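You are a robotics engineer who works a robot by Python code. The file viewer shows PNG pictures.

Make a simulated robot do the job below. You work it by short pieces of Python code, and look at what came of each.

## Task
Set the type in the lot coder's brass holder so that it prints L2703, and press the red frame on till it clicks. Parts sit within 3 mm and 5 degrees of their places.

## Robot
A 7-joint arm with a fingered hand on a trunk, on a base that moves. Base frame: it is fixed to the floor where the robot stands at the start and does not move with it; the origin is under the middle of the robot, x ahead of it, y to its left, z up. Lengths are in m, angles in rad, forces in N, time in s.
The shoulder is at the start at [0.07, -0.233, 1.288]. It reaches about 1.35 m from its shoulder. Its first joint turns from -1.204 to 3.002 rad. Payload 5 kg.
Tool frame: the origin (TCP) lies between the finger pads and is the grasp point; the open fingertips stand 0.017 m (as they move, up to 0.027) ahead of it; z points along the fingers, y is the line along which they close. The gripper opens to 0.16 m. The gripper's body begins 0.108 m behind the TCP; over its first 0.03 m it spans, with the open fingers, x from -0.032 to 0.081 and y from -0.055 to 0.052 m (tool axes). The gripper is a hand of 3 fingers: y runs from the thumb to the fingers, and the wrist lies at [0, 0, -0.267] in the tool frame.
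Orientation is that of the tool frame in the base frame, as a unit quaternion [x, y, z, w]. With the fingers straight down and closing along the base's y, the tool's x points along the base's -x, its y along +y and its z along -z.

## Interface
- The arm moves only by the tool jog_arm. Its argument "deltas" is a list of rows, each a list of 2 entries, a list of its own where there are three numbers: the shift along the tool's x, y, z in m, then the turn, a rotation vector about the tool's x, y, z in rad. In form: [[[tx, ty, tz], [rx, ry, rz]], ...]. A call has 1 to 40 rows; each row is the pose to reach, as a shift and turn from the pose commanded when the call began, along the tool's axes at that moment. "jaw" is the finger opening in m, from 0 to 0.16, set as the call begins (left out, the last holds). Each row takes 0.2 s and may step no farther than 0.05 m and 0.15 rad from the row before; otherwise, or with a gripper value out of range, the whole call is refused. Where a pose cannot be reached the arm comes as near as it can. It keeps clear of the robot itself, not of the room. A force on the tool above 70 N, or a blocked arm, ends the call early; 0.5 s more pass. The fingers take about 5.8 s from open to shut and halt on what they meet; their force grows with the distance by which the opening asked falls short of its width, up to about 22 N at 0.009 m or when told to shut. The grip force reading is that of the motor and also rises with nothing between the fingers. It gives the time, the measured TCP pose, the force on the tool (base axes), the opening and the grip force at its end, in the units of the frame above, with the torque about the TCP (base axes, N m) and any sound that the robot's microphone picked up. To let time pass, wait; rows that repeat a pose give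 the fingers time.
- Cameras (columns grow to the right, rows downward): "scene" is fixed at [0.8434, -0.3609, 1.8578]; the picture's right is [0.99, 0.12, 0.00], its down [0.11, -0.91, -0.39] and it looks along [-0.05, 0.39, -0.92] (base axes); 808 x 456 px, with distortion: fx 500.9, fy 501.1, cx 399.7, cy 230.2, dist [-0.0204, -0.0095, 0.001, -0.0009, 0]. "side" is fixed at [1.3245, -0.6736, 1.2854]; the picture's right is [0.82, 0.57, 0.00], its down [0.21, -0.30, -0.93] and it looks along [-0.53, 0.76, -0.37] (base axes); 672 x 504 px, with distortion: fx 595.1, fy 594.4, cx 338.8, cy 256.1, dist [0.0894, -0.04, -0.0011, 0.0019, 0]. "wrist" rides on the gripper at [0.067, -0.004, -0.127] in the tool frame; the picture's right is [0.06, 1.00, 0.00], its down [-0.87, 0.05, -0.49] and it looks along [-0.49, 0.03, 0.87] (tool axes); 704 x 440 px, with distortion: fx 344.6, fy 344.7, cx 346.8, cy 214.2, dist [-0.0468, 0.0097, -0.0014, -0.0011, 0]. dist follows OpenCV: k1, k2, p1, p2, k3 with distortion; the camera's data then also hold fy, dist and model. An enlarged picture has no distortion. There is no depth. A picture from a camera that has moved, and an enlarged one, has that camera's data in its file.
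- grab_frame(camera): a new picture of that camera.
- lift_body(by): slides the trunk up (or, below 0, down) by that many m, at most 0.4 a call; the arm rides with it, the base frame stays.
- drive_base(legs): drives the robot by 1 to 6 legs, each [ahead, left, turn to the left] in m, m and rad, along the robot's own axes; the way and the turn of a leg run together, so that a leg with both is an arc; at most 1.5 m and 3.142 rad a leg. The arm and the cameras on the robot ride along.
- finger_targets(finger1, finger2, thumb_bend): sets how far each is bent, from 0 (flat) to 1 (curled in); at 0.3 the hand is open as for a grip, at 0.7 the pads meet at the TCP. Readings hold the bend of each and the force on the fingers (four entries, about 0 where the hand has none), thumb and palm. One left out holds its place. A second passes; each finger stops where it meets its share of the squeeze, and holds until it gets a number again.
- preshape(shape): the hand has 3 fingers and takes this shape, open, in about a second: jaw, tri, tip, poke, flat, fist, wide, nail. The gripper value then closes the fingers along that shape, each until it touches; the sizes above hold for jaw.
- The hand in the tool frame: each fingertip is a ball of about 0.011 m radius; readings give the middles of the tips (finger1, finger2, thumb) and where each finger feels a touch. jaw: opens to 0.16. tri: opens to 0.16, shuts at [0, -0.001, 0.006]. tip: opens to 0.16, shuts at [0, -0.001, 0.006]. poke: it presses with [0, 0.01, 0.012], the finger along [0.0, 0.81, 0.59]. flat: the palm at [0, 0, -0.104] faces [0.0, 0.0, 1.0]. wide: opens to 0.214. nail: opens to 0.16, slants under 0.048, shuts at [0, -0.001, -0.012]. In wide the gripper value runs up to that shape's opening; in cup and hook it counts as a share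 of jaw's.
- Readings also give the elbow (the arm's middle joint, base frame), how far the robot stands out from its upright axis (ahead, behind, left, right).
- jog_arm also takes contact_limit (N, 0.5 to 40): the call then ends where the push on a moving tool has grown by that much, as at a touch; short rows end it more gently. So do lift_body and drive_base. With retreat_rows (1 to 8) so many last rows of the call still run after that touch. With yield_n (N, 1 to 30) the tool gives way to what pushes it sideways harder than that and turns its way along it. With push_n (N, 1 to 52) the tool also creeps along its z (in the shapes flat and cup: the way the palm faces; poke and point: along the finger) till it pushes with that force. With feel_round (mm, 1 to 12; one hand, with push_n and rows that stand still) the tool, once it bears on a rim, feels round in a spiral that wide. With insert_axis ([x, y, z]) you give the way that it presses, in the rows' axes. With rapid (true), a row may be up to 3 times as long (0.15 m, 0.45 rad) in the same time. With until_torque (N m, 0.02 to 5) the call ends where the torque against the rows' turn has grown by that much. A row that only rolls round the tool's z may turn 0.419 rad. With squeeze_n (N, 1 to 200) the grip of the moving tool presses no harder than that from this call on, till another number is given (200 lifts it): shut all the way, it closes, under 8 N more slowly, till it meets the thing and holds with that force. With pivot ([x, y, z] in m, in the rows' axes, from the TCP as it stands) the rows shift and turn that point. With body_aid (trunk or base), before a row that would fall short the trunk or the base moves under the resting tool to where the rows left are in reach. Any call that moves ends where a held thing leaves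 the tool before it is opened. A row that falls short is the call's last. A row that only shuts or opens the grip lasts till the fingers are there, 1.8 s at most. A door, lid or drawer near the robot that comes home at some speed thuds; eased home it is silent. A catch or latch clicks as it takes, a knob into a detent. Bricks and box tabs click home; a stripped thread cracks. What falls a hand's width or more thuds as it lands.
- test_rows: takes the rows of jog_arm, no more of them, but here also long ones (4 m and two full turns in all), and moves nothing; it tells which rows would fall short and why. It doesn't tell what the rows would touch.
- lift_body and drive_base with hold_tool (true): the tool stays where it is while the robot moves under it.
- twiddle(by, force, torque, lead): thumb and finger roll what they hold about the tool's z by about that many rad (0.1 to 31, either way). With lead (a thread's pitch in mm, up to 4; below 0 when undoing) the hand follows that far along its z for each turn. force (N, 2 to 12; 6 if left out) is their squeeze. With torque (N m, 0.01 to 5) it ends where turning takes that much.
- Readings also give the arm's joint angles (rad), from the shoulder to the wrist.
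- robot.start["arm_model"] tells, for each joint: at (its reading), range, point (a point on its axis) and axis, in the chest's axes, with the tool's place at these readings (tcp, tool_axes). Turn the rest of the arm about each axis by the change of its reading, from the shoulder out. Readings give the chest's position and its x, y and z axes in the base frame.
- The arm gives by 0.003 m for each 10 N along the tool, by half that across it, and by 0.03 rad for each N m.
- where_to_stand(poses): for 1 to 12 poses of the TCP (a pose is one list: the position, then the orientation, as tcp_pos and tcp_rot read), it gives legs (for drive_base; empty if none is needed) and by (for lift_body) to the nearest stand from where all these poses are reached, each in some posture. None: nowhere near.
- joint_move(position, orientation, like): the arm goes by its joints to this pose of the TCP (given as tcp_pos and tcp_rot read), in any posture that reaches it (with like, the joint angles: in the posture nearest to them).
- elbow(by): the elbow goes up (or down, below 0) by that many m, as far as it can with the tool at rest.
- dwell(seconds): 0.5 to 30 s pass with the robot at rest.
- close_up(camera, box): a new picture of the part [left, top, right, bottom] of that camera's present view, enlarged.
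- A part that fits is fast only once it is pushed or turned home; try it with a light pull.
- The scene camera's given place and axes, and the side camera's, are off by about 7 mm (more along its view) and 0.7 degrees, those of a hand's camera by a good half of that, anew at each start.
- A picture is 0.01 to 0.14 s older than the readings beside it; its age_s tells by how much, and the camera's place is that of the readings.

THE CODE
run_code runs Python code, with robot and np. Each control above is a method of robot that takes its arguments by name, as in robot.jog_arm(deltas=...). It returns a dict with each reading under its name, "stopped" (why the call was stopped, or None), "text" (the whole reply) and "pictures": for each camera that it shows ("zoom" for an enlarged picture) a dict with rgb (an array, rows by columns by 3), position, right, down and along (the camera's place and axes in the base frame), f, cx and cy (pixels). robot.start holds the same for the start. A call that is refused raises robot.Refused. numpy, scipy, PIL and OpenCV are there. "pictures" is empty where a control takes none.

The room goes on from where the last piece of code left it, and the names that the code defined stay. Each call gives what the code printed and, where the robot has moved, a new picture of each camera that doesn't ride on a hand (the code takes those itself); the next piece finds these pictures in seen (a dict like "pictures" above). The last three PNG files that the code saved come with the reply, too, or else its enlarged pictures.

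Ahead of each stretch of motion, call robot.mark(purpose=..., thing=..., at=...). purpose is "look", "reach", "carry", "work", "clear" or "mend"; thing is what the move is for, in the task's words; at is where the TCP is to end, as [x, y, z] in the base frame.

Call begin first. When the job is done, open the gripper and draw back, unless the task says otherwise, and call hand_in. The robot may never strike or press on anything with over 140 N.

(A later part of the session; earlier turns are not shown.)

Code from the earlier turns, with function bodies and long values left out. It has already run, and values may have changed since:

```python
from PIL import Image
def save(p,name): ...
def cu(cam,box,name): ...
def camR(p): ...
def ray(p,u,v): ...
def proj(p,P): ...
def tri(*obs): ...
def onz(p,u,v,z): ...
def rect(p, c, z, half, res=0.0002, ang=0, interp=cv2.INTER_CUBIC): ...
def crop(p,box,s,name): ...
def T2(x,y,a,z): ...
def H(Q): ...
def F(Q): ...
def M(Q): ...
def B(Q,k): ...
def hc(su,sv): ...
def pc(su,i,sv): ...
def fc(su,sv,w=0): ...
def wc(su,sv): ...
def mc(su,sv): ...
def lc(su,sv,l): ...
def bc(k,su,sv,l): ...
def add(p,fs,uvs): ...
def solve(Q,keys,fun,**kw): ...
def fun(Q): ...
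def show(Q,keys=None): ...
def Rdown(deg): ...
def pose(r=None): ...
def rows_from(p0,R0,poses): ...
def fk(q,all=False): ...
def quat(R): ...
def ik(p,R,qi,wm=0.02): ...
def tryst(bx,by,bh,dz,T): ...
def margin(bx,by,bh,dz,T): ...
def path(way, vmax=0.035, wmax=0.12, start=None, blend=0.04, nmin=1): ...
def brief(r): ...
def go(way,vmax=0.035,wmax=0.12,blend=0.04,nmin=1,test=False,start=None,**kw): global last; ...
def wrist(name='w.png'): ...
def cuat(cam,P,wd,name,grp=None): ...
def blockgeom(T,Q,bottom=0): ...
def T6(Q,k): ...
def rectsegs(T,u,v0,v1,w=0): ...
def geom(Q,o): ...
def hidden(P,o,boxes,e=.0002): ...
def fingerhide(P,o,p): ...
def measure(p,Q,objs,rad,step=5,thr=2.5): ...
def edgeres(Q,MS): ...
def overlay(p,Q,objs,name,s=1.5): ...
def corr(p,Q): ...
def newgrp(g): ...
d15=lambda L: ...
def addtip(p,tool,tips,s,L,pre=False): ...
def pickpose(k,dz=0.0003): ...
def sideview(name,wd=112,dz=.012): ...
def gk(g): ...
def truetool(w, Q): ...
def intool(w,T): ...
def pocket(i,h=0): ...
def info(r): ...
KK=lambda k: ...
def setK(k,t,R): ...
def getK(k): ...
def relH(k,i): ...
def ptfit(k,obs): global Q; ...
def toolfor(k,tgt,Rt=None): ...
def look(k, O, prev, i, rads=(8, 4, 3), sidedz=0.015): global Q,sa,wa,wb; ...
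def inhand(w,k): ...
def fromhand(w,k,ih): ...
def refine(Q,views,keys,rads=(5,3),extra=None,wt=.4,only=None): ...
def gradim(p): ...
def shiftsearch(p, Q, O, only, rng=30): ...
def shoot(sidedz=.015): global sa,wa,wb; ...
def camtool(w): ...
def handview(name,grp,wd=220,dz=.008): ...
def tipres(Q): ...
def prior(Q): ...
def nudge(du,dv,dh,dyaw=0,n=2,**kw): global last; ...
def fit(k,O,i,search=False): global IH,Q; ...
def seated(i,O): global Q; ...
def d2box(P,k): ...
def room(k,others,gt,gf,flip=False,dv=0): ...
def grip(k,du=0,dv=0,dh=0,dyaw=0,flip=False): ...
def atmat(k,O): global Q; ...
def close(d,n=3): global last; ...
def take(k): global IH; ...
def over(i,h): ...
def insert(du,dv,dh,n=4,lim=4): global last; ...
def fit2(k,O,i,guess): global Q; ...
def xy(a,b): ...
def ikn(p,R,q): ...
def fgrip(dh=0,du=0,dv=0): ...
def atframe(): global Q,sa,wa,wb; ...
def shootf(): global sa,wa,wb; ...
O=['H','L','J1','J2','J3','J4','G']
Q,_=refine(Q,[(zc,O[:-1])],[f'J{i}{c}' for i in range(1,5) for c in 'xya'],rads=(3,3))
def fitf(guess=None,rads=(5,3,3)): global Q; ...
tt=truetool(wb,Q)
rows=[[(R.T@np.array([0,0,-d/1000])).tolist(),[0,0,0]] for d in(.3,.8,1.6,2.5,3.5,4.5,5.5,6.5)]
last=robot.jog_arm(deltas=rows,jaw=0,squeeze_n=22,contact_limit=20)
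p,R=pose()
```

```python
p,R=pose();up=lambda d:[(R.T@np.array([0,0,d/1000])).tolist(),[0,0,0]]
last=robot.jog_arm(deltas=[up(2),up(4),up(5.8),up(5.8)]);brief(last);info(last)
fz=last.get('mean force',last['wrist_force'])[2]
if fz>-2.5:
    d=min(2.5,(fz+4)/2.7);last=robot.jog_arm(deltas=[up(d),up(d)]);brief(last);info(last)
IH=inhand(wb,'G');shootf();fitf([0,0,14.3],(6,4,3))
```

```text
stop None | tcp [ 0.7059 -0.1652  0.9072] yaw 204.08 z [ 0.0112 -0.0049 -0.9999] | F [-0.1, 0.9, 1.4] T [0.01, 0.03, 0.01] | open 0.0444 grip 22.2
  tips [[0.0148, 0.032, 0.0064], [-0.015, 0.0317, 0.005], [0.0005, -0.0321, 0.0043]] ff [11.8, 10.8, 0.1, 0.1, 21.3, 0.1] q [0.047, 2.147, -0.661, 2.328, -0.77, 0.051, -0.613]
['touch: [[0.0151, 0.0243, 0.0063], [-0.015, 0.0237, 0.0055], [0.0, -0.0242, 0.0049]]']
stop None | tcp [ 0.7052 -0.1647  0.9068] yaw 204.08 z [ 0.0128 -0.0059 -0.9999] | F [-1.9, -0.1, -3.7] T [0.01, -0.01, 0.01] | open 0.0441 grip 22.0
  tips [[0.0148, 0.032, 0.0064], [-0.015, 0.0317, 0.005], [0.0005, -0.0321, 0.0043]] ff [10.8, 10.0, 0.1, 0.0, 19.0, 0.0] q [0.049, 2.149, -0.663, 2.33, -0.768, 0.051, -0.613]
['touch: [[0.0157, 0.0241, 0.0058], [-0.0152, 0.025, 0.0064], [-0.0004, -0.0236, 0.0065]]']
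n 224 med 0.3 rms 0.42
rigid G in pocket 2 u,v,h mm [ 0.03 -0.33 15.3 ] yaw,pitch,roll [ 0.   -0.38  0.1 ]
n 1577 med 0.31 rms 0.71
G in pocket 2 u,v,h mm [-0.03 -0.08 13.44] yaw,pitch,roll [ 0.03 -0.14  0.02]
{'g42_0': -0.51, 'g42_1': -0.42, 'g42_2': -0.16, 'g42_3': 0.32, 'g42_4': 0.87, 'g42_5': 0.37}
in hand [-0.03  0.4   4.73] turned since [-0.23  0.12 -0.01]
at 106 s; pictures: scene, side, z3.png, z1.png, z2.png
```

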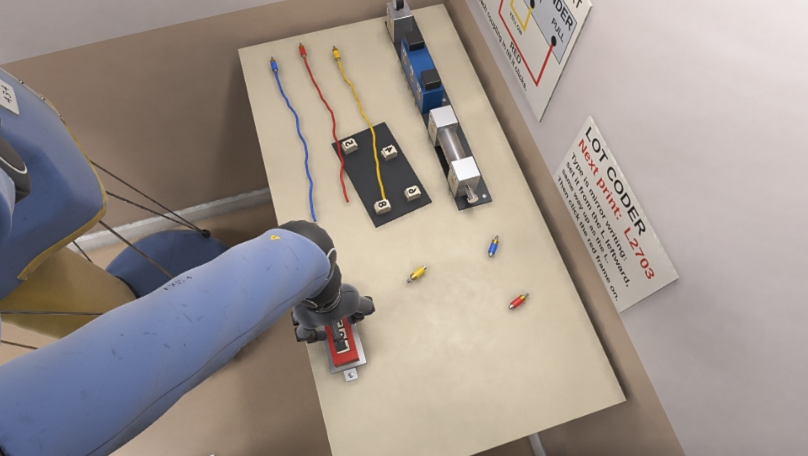

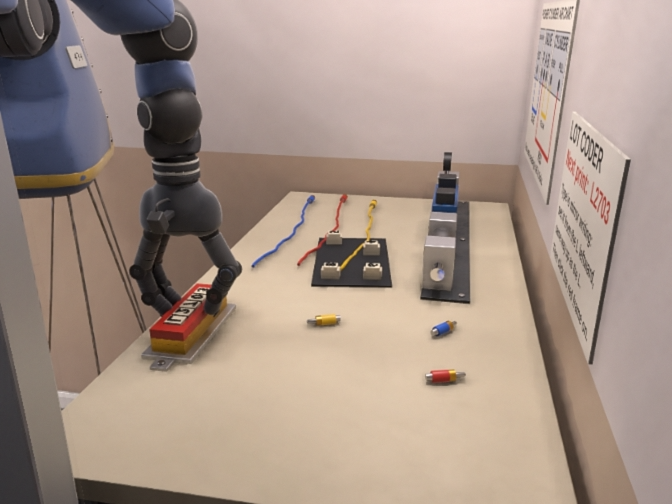

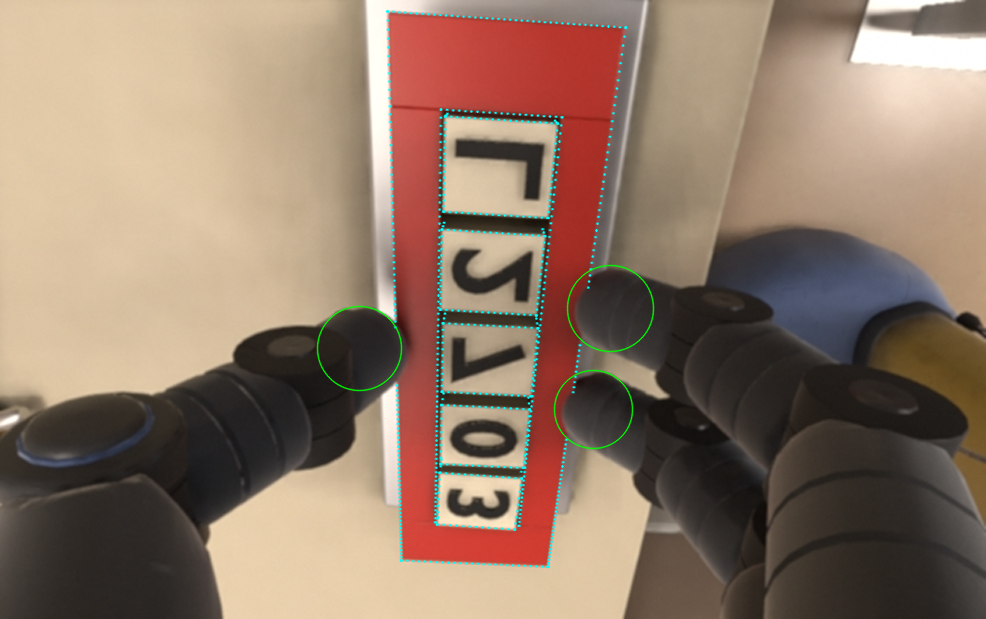

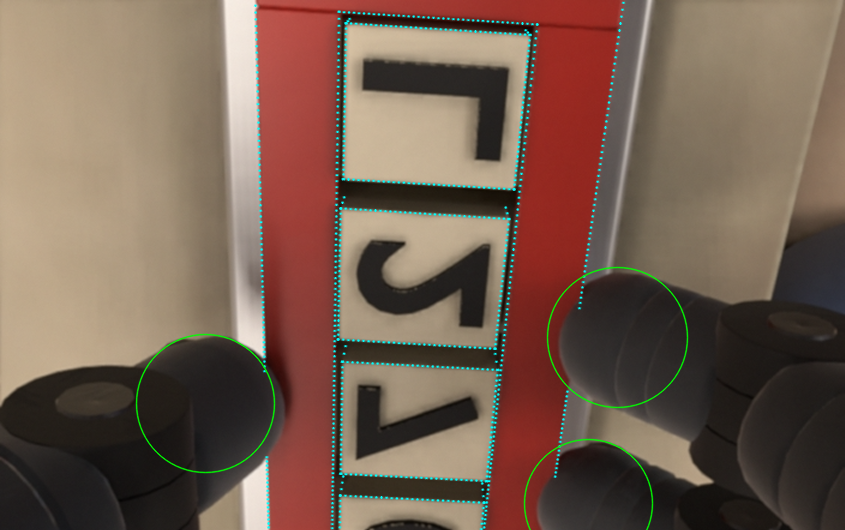

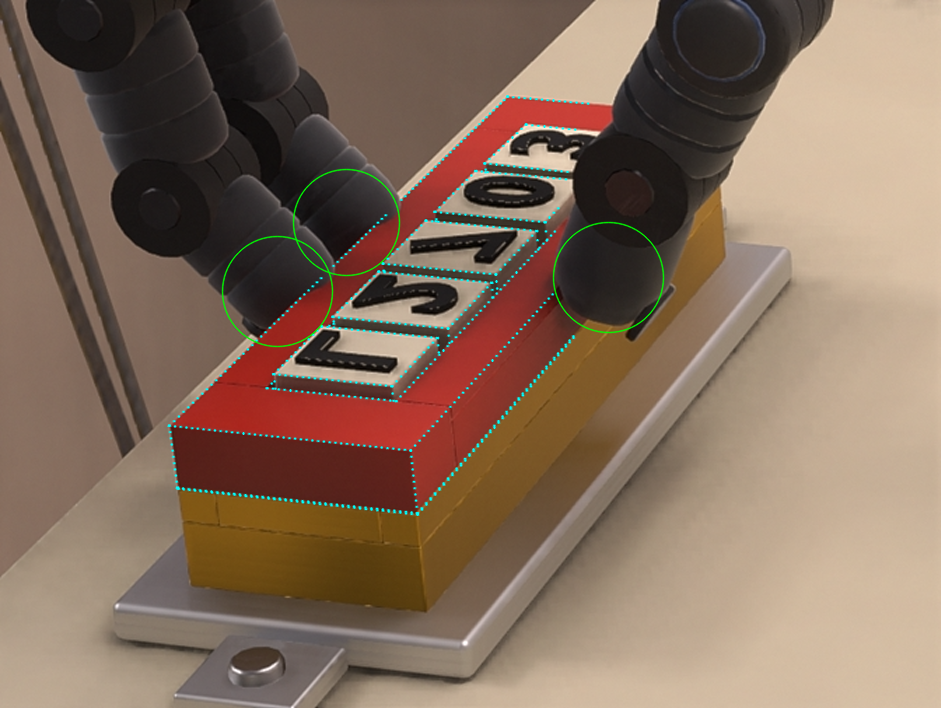

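```python
p,R=pose();end=p+[-.04,.09,.17]
robot.mark(purpose='clear',thing='red frame',at=end.tolist())
last=robot.jog_arm(deltas=[[[0,0,0],[0,0,0]]],jaw=0.064);brief(last);info(last)
go([(p+[0,0,.06],R),(end,R)],vmax=.025,blend=.025,jaw=.11);info(last)
zc2=cuat('scene',pocket(2,.016),170,'zc.png');sf=cuat('side',pocket(2,.005),130,'z2.png');zm=cu('scene',[325,110,445,235],'z1.png')
Q,_=refine(Q,[(zc2,O),(sf,O)],KK('G')+[f'J{i}{c}' for i in range(1,5) for c in 'xyza'],rads=(3,3),only=O[1:])
for i in range(1,5):relH(f'J{i}',i)
relH('G',2)
im=rect(corr(zc2,Q),pocket(2),Q['hz']+.0165,(.085,.032),.00017,Q['ha'])
Image.fromarray(np.vstack([im,im[:,::-1]])).save('r.png')
```

```text
stop None | tcp [ 0.7057 -0.1646  0.908 ] yaw 204.08 z [ 0.0128 -0.0059 -0.9999] | F [0.5, 0.1, 0.1] T [0.05, -0.02, 0.0] | open 0.0634 grip 0.0
  tips [[0.0147, 0.0425, 0.006], [-0.0151, 0.0417, 0.0068], [0.0002, -0.0428, 0.0039]] ff [0.0, 0.1, 0.0, 0.0, 0.0, 0.0] q [0.051, 2.15, -0.663, 2.33, -0.77, 0.052, -0.613]
['mean force: [-0.58, -0.05, -1.38]']
stop None | tcp [ 0.6667 -0.0754  1.08  ] yaw 204.09 z [ 0.0134 -0.0087 -0.9999] | F [0.1, 0.0, 0.0] T [0.0, 0.01, -0.03] | open 0.1068 grip 0.1
  tips [[0.0147, 0.0648, 0.0061], [-0.0141, 0.065, 0.0064], [-0.0002, -0.0675, 0.0052]] ff [0.0, 0.0, 0.0, 0.0, 0.0, 0.0] q [0.138, 2.327, -0.309, 2.431, -0.915, 0.37, -0.368]
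[]
n 1237 med 0.29 rms 0.7
J1 in pocket 1 u,v,h mm [ 0.19  0.2  -6.4 ] yaw,pitch,roll [0.01 0.   0.  ]
J2 in pocket 2 u,v,h mm [-0.45 -0.06 -6.4 ] yaw,pitch,roll [0.25 0.   0.  ]
J3 in pocket 3 u,v,h mm [-0.44  0.3  -6.36] yaw,pitch,roll [0.33 0.   0.  ]
J4 in pocket 4 u,v,h mm [ 0.01  0.06 -6.35] yaw,pitch,roll [-1.39  0.    0.  ]
G in pocket 2 u,v,h mm [-0.   -0.16 13.56] yaw,pitch,roll [ 0.05 -0.31  0.05]
at 110 s; pictures: scene, side, z2.png, z1.png, r.png
```

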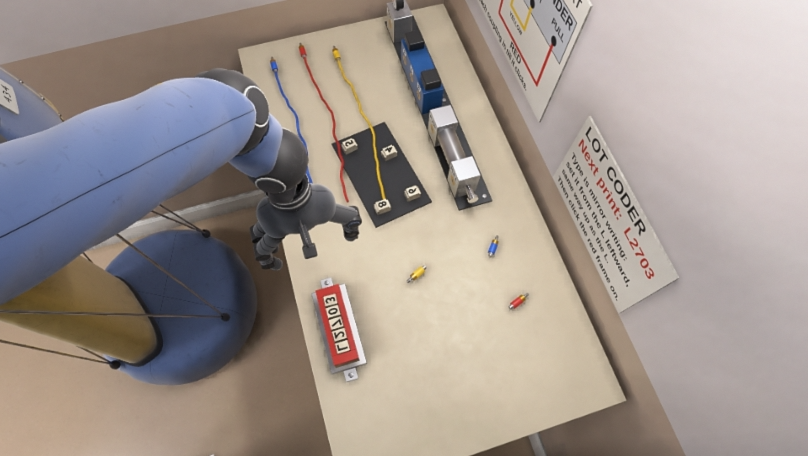

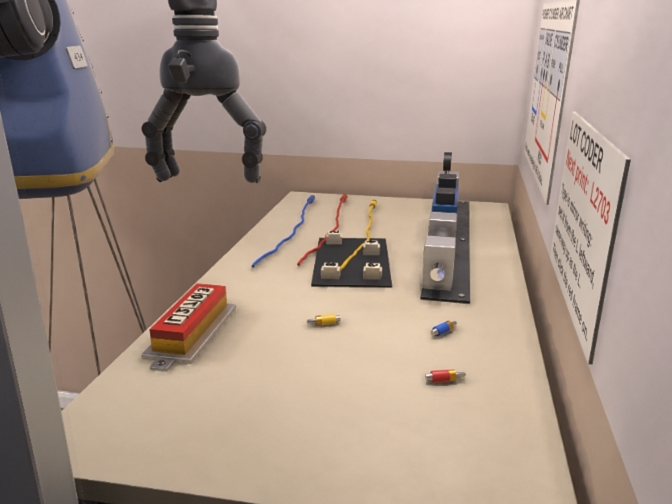

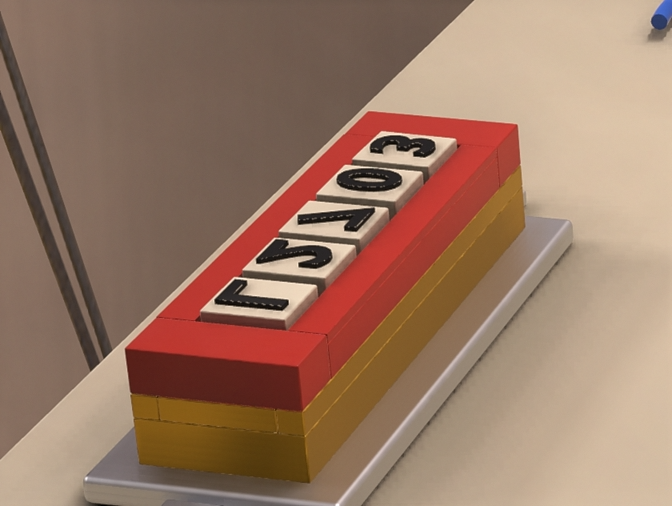

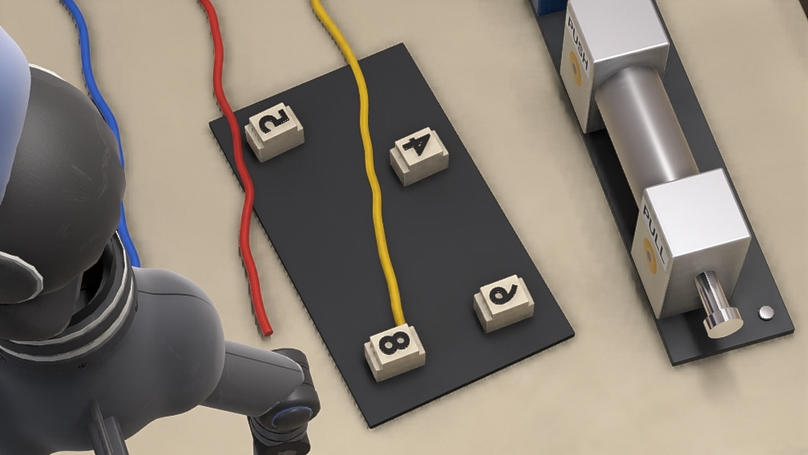

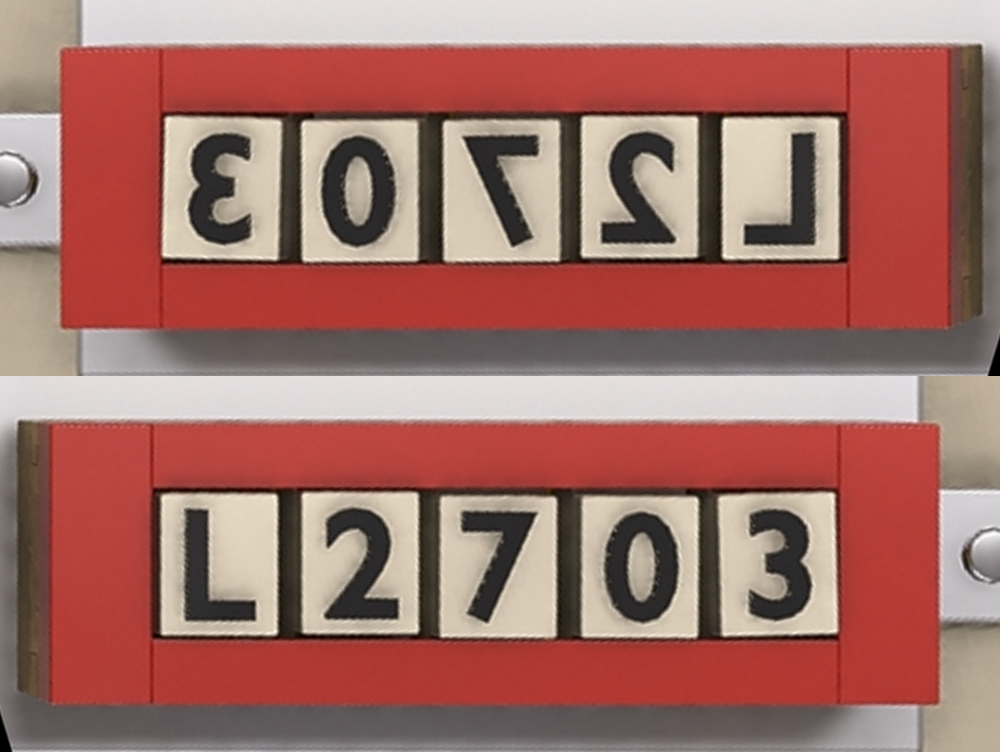

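Request:
hand_in()

```text
Handed in.
```

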